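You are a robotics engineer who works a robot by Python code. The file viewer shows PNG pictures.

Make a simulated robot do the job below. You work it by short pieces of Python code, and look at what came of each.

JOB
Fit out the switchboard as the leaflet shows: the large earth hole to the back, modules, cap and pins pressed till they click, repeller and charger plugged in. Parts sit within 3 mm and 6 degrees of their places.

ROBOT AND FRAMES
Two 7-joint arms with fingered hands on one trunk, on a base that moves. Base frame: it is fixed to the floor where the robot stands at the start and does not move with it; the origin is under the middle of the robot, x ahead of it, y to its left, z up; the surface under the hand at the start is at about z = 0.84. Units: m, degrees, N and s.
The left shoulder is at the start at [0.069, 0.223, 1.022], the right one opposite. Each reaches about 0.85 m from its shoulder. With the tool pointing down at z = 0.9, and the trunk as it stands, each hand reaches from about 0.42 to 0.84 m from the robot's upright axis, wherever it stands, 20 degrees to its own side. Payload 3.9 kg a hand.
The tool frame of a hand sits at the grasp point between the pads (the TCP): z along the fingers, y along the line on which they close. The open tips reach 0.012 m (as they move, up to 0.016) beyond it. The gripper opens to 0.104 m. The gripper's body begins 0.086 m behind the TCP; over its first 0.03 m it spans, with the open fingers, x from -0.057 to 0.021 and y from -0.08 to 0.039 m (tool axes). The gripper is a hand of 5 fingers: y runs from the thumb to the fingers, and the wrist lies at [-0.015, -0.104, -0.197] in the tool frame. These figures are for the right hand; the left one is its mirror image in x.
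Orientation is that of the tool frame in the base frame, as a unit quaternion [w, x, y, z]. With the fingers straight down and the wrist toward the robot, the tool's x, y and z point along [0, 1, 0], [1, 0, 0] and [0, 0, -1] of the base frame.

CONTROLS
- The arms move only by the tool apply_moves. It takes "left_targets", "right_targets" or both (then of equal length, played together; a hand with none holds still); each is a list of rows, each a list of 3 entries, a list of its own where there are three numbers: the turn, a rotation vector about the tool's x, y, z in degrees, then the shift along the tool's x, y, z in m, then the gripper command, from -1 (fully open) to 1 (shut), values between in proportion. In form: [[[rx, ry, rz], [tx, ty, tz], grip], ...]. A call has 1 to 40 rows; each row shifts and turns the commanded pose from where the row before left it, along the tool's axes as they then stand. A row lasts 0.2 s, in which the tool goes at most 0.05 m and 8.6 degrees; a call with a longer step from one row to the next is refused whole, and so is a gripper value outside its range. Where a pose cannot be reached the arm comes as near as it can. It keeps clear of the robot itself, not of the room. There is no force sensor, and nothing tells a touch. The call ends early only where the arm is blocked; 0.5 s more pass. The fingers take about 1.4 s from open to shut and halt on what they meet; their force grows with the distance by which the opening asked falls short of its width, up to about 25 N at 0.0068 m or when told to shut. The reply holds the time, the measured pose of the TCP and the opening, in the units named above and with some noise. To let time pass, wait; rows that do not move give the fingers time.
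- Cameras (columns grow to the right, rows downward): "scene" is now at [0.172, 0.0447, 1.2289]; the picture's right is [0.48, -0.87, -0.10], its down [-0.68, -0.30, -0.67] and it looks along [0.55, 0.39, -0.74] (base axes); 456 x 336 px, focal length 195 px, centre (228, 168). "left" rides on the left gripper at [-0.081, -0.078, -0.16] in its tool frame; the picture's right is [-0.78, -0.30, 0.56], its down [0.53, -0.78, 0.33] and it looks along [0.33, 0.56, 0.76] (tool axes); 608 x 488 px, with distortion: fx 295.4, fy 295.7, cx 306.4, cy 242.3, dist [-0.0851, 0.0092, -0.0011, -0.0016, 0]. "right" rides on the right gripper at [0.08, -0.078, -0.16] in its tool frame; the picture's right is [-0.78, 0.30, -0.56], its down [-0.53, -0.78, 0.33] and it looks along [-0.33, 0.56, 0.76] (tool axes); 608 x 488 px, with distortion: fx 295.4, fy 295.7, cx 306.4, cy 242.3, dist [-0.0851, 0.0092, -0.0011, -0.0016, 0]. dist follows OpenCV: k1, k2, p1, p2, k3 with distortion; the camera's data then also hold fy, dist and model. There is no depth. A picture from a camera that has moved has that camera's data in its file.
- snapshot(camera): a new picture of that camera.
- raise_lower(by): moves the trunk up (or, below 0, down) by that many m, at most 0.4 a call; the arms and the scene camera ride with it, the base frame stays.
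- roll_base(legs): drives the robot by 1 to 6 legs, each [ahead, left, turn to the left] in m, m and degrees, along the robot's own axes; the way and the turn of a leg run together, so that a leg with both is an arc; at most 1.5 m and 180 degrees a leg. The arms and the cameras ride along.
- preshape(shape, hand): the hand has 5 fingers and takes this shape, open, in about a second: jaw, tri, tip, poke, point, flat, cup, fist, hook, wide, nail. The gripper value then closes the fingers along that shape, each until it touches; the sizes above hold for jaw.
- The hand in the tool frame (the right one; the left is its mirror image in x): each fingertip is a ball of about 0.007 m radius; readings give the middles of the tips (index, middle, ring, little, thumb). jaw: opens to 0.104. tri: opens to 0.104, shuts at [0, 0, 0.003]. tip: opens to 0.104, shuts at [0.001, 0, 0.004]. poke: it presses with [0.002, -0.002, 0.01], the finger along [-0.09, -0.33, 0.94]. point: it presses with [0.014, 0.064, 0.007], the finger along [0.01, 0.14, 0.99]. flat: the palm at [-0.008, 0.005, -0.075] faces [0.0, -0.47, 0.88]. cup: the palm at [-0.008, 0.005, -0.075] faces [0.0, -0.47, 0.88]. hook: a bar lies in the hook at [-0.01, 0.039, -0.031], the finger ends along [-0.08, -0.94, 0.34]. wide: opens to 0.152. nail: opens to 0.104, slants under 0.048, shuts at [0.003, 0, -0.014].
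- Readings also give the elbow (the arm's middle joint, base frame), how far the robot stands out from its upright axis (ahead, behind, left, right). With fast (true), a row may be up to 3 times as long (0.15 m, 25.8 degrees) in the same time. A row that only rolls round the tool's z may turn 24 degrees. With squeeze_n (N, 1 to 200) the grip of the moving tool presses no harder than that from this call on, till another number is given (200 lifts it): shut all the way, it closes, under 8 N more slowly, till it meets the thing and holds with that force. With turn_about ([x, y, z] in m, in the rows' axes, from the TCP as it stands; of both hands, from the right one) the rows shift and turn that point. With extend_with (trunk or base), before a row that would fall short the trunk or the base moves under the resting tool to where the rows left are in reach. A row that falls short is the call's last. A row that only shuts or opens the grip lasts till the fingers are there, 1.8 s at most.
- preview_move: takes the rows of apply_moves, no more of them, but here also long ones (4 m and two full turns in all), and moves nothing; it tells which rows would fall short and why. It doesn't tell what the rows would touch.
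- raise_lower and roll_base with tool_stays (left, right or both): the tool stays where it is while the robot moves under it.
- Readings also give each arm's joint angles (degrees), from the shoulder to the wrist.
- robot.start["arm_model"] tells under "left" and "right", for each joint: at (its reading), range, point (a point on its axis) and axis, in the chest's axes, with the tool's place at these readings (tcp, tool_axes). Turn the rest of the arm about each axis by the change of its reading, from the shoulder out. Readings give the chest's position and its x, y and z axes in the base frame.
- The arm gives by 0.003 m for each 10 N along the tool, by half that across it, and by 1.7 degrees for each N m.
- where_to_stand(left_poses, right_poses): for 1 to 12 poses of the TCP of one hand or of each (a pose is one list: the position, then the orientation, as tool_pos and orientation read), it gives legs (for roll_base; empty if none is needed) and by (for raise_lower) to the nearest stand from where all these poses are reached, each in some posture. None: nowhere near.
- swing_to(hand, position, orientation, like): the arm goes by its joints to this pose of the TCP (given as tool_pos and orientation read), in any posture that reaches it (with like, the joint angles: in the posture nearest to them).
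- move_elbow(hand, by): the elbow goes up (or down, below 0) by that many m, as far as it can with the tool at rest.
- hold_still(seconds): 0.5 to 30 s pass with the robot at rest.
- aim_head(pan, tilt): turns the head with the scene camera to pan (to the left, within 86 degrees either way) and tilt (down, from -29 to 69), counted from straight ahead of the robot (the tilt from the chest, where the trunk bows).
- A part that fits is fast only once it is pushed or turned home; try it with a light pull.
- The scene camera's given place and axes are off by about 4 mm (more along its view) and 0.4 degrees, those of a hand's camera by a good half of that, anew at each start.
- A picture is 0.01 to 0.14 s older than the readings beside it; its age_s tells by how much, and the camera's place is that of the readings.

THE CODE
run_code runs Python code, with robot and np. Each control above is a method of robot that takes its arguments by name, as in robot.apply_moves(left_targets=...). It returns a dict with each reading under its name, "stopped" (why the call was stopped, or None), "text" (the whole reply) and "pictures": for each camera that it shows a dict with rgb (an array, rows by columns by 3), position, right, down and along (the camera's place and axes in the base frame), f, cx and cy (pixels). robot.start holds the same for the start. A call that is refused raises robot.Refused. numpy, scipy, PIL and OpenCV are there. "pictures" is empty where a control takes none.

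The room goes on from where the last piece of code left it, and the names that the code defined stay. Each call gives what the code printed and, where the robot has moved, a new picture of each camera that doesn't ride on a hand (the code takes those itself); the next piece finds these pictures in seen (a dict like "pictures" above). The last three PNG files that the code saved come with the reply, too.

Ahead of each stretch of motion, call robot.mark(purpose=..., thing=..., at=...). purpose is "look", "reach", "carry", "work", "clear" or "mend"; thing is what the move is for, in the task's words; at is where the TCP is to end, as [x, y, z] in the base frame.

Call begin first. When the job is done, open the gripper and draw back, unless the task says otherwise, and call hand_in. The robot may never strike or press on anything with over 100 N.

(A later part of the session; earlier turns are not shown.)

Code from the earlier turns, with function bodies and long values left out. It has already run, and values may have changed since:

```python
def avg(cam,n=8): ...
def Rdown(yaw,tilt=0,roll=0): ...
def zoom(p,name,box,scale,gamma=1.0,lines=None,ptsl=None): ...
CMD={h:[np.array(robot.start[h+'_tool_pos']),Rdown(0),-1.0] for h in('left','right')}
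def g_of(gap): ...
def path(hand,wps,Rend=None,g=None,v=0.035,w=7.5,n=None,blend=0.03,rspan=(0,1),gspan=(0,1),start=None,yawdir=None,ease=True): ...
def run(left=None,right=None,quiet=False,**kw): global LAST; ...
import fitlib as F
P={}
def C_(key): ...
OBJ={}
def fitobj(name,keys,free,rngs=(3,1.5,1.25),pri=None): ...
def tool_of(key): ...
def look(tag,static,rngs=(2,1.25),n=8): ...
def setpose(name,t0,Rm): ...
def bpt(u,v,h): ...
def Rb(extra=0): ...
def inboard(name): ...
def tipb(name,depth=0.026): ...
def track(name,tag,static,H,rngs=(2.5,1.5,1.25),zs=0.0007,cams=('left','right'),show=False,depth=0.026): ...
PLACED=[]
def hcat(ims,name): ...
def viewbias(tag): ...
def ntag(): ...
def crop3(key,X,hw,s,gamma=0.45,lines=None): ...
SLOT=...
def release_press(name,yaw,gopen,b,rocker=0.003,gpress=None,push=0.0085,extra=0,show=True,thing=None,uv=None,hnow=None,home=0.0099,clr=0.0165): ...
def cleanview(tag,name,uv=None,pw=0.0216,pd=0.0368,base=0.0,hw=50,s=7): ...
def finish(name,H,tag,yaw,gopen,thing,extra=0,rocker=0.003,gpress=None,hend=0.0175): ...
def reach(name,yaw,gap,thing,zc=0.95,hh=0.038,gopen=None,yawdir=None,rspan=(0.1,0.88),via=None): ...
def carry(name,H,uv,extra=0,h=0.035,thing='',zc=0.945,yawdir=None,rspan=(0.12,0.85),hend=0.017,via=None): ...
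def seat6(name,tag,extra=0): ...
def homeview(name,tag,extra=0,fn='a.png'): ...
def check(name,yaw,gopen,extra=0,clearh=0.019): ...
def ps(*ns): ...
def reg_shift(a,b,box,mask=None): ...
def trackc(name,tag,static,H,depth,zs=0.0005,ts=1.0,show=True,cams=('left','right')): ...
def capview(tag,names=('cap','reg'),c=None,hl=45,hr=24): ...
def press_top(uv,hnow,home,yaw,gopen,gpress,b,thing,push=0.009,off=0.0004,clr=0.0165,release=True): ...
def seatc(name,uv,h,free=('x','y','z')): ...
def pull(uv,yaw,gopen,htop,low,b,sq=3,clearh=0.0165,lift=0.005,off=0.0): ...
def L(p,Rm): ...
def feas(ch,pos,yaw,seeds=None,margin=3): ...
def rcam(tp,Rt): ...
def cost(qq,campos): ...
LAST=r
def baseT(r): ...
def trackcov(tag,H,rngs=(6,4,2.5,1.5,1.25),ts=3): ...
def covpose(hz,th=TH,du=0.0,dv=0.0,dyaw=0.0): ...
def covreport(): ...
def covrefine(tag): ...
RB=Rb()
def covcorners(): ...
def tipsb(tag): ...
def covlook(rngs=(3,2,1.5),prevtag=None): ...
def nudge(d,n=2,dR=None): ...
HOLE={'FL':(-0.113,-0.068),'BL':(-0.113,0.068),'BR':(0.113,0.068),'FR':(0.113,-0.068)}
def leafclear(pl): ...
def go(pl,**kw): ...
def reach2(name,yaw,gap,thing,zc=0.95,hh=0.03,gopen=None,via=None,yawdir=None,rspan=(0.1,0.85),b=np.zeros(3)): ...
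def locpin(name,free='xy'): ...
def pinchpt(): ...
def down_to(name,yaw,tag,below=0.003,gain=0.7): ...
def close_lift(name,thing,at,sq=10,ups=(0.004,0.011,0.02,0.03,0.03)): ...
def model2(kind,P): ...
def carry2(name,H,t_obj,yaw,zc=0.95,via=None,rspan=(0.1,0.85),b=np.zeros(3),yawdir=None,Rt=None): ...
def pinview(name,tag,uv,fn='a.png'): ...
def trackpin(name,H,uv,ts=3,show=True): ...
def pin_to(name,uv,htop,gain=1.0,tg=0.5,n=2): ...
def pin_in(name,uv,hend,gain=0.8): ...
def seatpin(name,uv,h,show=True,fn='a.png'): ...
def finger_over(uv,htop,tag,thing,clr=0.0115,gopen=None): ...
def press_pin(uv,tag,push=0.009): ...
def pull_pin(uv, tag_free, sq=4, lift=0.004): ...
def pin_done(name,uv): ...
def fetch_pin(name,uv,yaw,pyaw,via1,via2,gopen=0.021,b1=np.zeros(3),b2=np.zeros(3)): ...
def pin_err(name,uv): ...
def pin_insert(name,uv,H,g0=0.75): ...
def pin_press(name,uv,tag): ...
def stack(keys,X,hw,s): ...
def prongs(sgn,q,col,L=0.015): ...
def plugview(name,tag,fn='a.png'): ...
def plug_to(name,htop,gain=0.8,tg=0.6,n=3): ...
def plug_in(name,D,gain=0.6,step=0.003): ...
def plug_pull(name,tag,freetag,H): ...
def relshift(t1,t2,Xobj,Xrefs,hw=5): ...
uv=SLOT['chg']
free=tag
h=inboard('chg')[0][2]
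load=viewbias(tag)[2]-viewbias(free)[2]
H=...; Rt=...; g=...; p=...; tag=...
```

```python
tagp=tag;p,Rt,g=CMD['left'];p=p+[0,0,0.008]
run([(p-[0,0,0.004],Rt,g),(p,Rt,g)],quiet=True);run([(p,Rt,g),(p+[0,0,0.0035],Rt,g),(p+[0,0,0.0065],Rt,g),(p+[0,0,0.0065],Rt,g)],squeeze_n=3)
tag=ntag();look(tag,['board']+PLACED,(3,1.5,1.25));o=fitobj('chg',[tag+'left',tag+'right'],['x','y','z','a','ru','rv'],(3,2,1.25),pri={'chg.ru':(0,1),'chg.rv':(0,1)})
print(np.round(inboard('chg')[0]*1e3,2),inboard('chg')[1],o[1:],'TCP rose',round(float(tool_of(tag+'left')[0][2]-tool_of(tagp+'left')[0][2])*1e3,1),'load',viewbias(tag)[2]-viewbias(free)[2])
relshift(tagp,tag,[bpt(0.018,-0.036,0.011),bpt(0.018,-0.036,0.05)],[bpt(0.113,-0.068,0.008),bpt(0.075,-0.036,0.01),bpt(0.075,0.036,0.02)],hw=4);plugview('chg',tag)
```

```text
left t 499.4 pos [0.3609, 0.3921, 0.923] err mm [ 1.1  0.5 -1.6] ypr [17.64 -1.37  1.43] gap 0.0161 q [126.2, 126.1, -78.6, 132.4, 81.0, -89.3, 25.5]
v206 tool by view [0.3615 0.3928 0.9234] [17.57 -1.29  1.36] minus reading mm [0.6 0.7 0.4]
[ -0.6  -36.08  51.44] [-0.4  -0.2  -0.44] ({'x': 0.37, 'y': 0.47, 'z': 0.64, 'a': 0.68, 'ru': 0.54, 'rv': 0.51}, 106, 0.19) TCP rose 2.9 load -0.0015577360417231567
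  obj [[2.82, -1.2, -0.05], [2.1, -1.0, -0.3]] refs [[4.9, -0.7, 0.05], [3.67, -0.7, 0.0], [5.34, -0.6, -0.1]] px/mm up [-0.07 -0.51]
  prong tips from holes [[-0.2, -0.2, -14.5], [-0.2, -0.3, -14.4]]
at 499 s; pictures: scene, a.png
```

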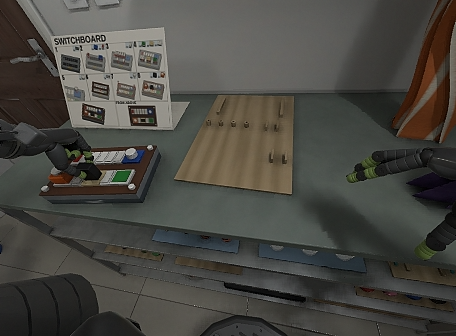

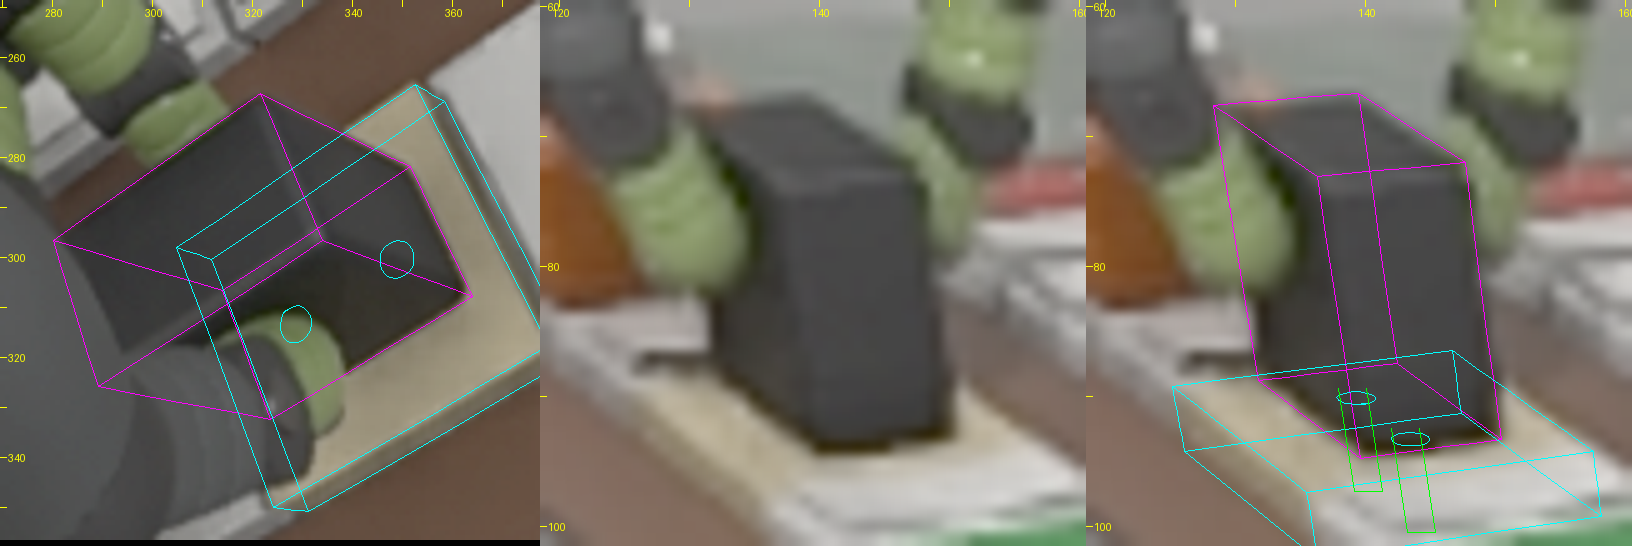

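```python
setpose('chg',bpt(-0.0003,-0.036,0.0508),Rb(-0.3));PLACED.append('chg')
p0,R0_,g=CMD['left'];end=np.array([0.345,0.42,1.06]);robot.mark(purpose='clear',thing='charger',at=end.tolist())
s=[p0,R0_,g_of(0.034)];pl=[tuple(s)]+path('left',[p0+[0,0,0.06],end],Rdown(15),g=-1.0,gspan=(0.3,1),rspan=(0.3,1),start=s,v=0.035,blend=0.03);go(pl,squeeze_n=200)
tag=ntag();look(tag,['board']+PLACED,(3,1.5,1.25))
zoom(C_(tag+'left'),'a.png',(200,120,608,488),3,0.6);zoom(C_(tag+'right'),'b.png',(70,40,250,160),8,0.6)
sc=avg('scene',16);zoom(sc,'c.png',(20,20,200,215),6,0.6)
```

```text
left t 502.6 pos [0.3468, 0.4223, 1.0606] err mm [1.8 2.3 0.6] ypr [14.7  0.5 -0.1] gap 0.0971 q [105.4, 114.2, -41.3, 111.2, 96.5, -104.0, 18.7]
v207 tool by view [0.3475 0.4218 1.0591] [14.74  0.34 -0.19] minus reading mm [ 0.7 -0.5 -1.5]
at 506 s; pictures: scene, a.png, b.png, c.png
```

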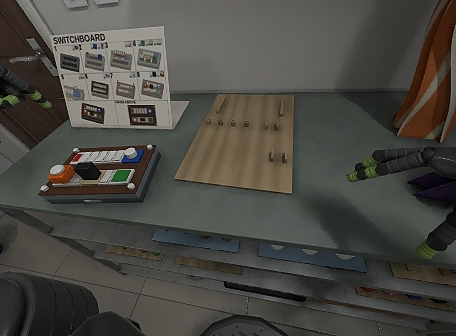

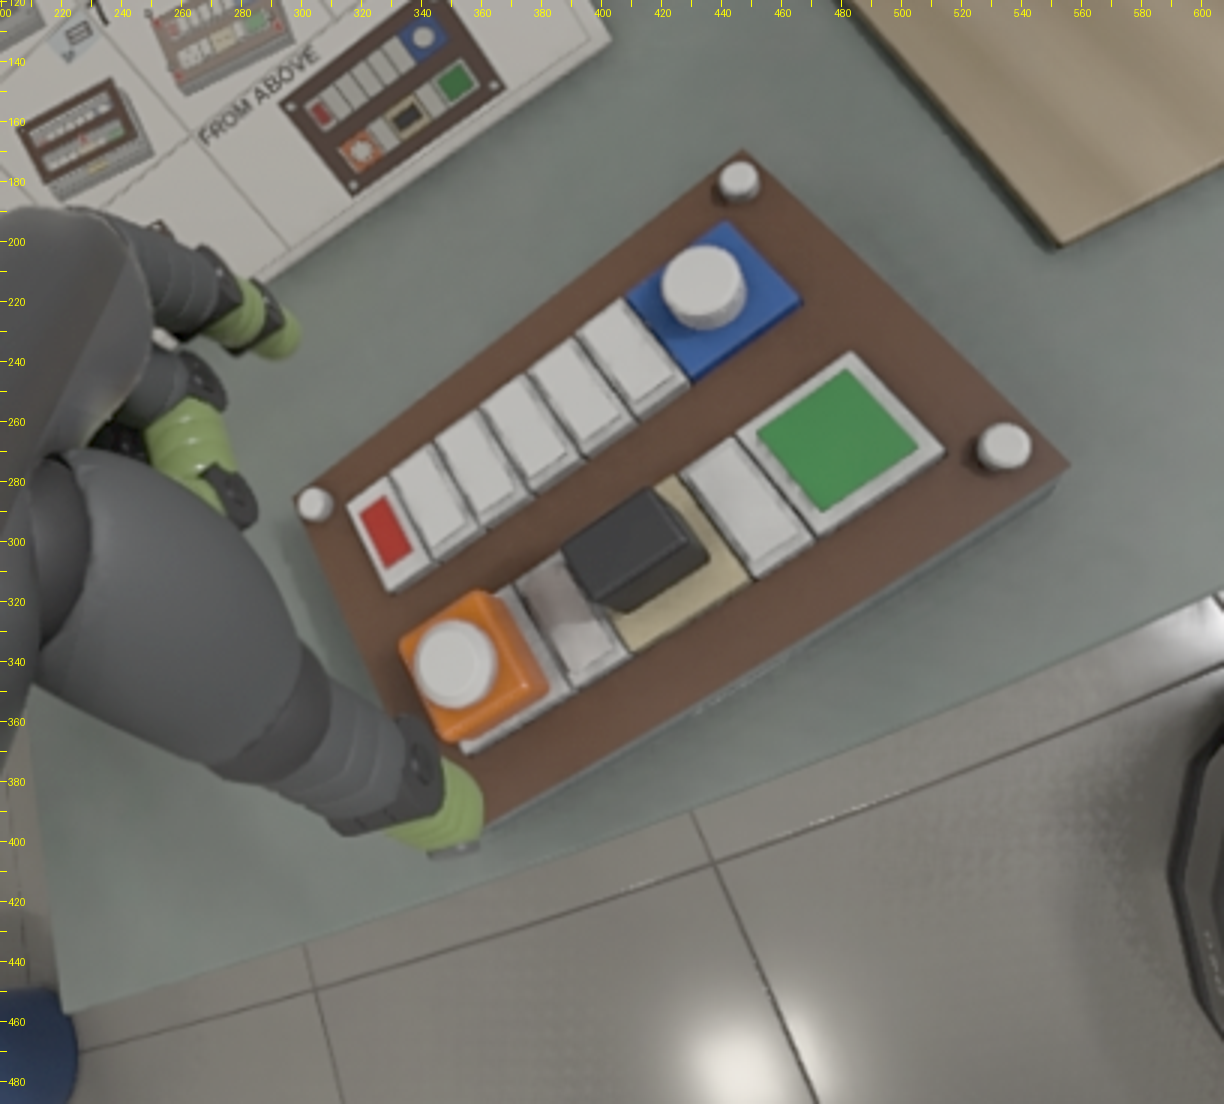

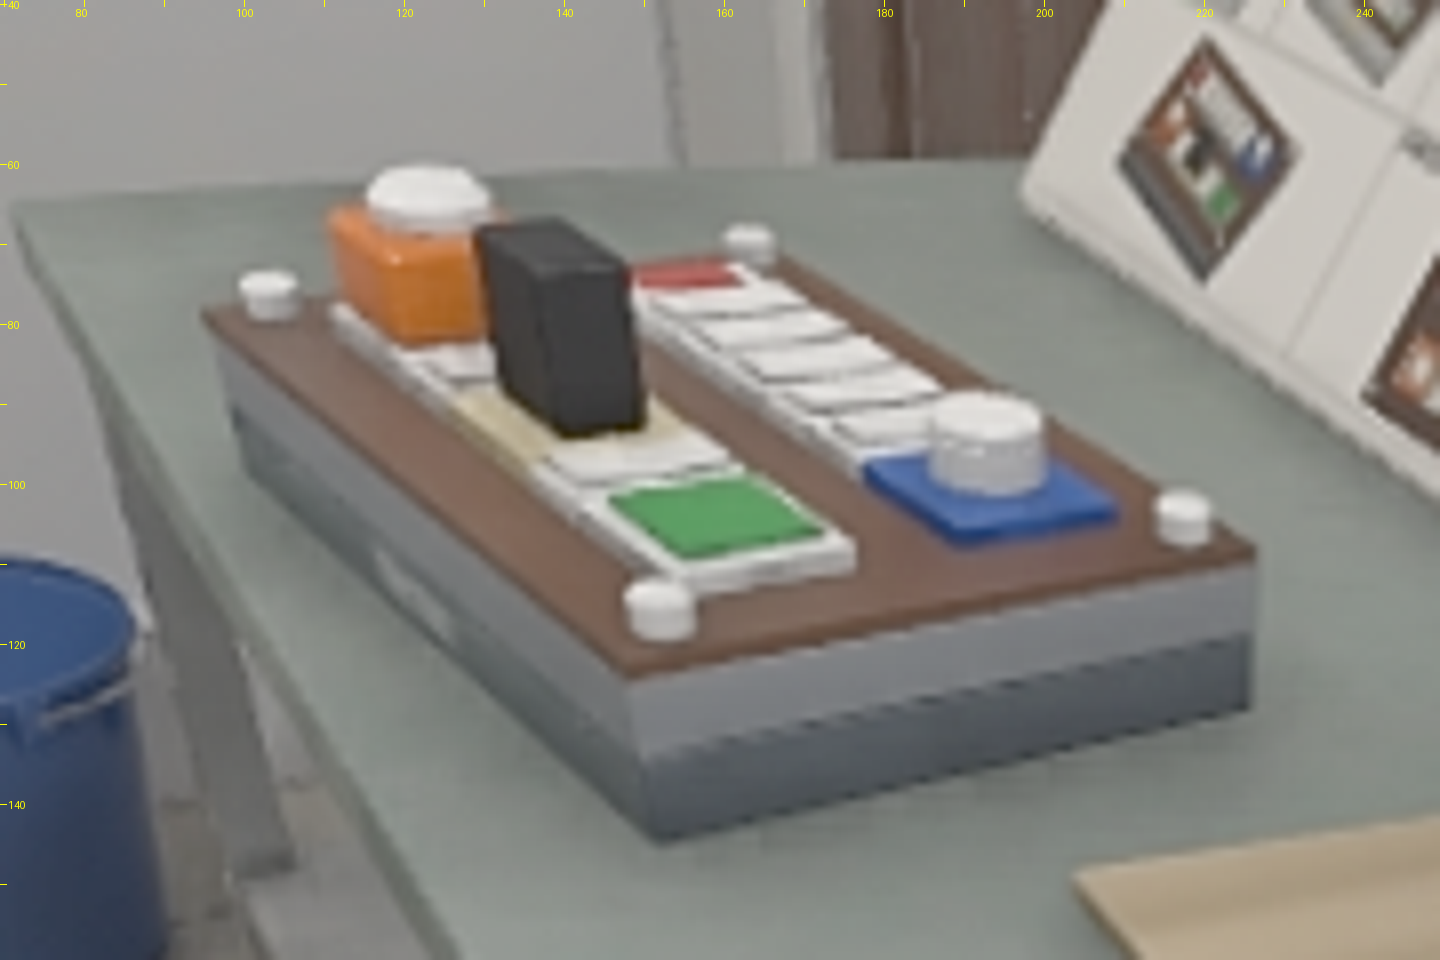

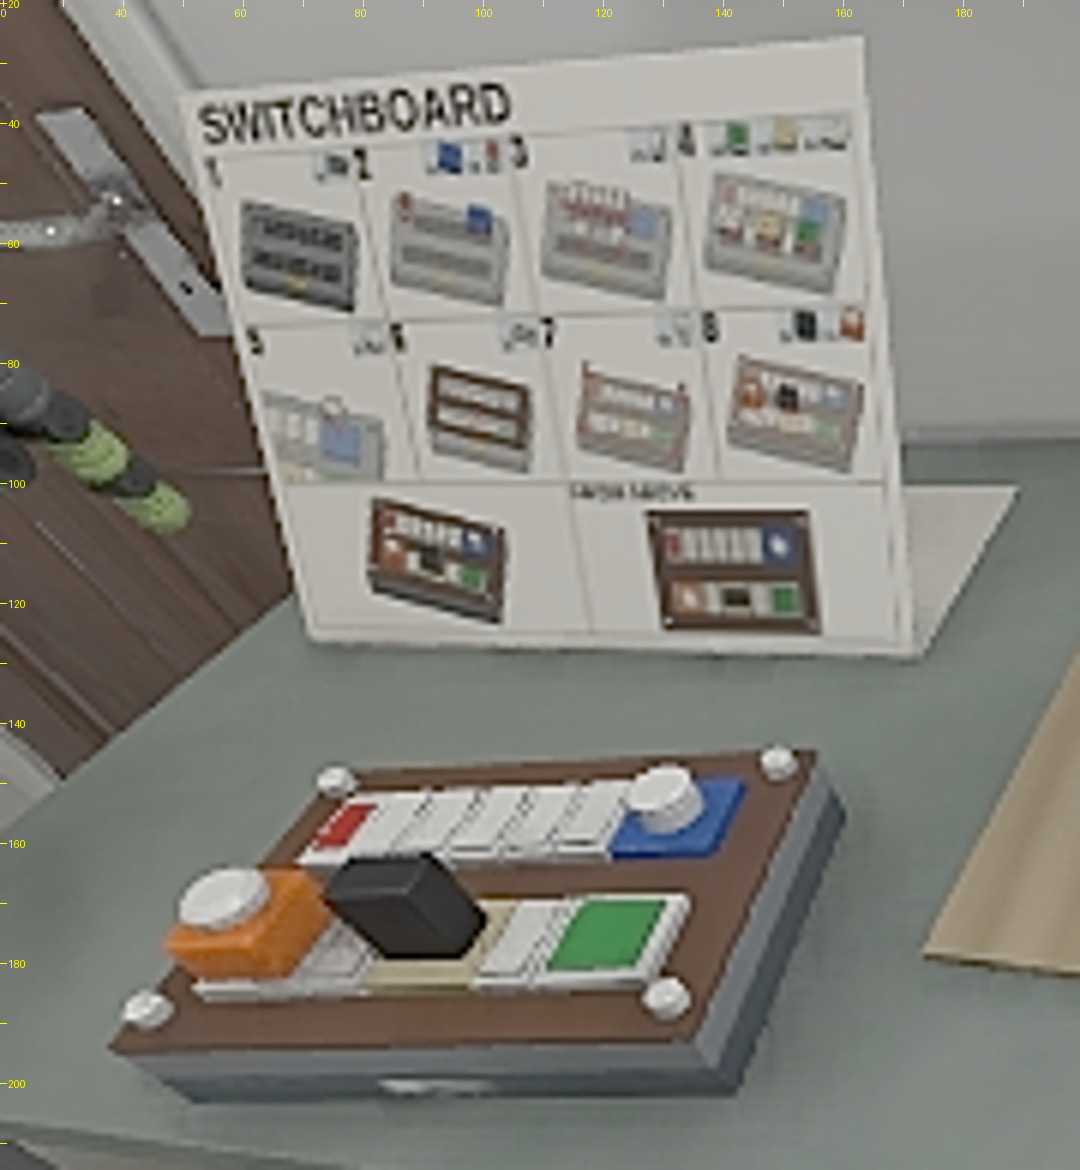

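```python
want={n:(SLOT[n][0],SLOT[n][1]) for n in PLACED if n in SLOT};want.update({'cover':(0,0),'pin1':HOLE['FL'],'pin2':HOLE['BL'],'pin3':HOLE['BR'],'pin4':HOLE['FR']})
for n in PLACED:
    keep=F.frame(P,n,OBJ[n]);fr=['x','y','z']+([] if OBJ[n] in('pin','cap') else ['a'])
    try:
        o=fitobj(n,[tag+'left',tag+'right'],fr,(2,1.25),pri={n+'.x':(P[n+'.x'],0.002),n+'.y':(P[n+'.y'],0.002),n+'.z':(P[n+'.z'],0.002)});t,a,_=inboard(n)
        print('%-6s off mm %s top %.1f yaw %.1f  n=%d'%(n,np.round((t[:2]-want[n])*1e3,1),t[2]*1e3,a[0],o[2]))
    except Exception as e:print(n,'no fit',e)
    setpose(n,*keep)
hcat([crop3('v144left',bpt(0.025,0.036,0.012),45,8,0.6),crop3('v144left',bpt(0.0375,-0.036,0.012),45,8,0.6)],'a.png')
print(LAST['left_tool_pos'],LAST['left_finger_gap'],LAST['right_tool_pos'],LAST['right_finger_gap'])
```

```text
reg    off mm [0.2 0.4] top 9.6 yaw -0.7  n=52
ind    off mm [-0.5  0.4] top 8.9 yaw 0.4  n=72
A      off mm [-0.1 -0.1] top 9.9 yaw 0.5  n=11
G      off mm [-0.3 -0.1] top 9.8 yaw -1.3  n=10
C      off mm [0.1 0.1] top 9.9 yaw 0.9  n=12
B      off mm [ 0.3 -0.3] top 9.8 yaw 0.6  n=11
F      off mm [0.  0.3] top 10.0 yaw 0.6  n=11
E      off mm [0.2 0.4] top 9.7 yaw 0.3  n=16
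D      off mm [ 0.1 -0.5] top 10.0 yaw 0.4  n=27
s3     off mm [-0.6  0.4] top 9.7 yaw 0.7  n=12
s2     off mm [0.5 0.3] top 10.6 yaw -1.0  n=17
grn    off mm [-0.1 -0. ] top 10.5 yaw 0.3  n=172
cap    off mm [-0.  -0.5] top 25.8 yaw 0.0  n=67
cover  off mm [ 0.1 -0.3] top 4.7 yaw 0.1  n=570
pin1   off mm [-0.2 -0.2] top 12.7 yaw 0.0  n=13
pin2   off mm [0.1 0.2] top 12.8 yaw 0.0  n=26
pin3   off mm [ 0.5 -0. ] top 12.7 yaw 0.0  n=36
pin4   off mm [ 0.5 -0. ] top 12.6 yaw 0.0  n=43
rep    off mm [ 0.3 -0.6] top 37.1 yaw 0.7  n=174
chg    off mm [-0.1 -0.2] top 51.2 yaw 0.3  n=130
[0.3468, 0.4223, 1.0606] 0.0971 [0.4208, -0.1966, 0.9699] 0.1036
at 506 s; pictures: a.png
```

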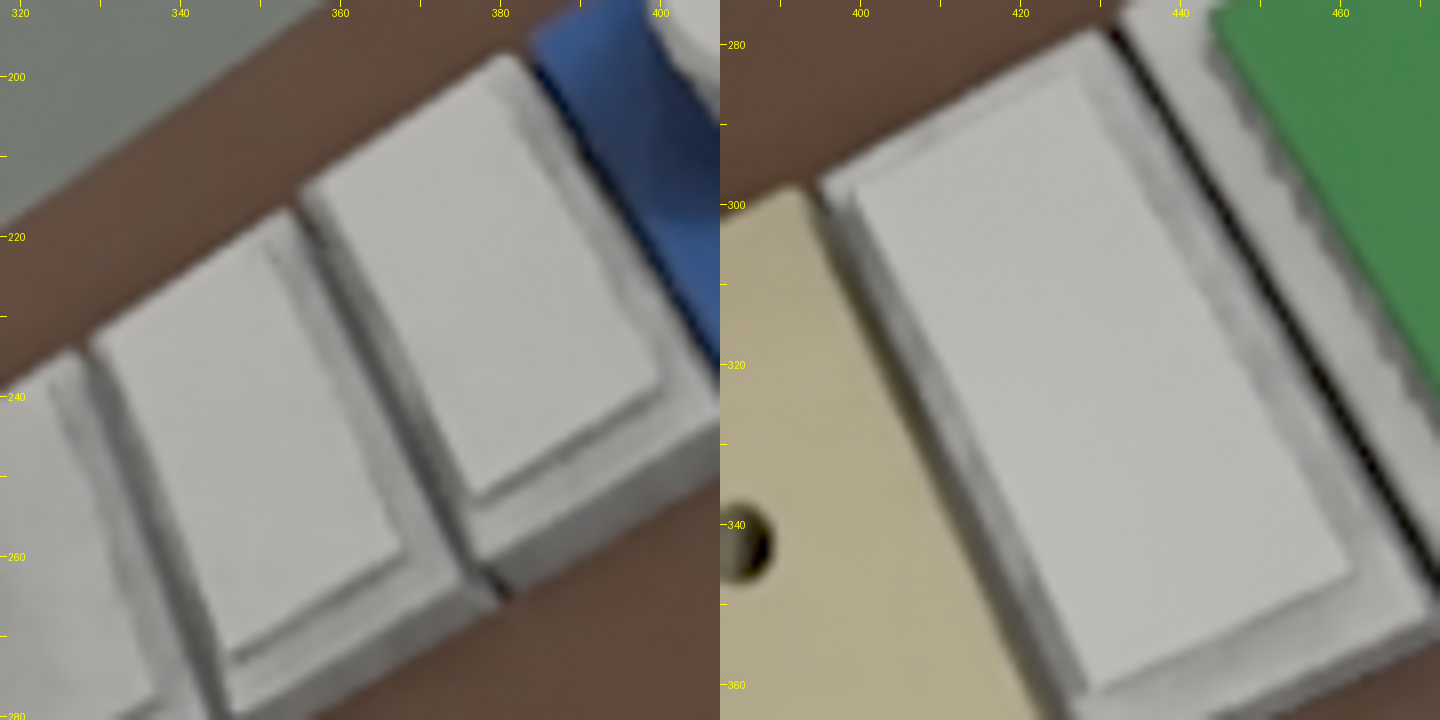

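Request:
hand_in()

```text
Handed in.
```

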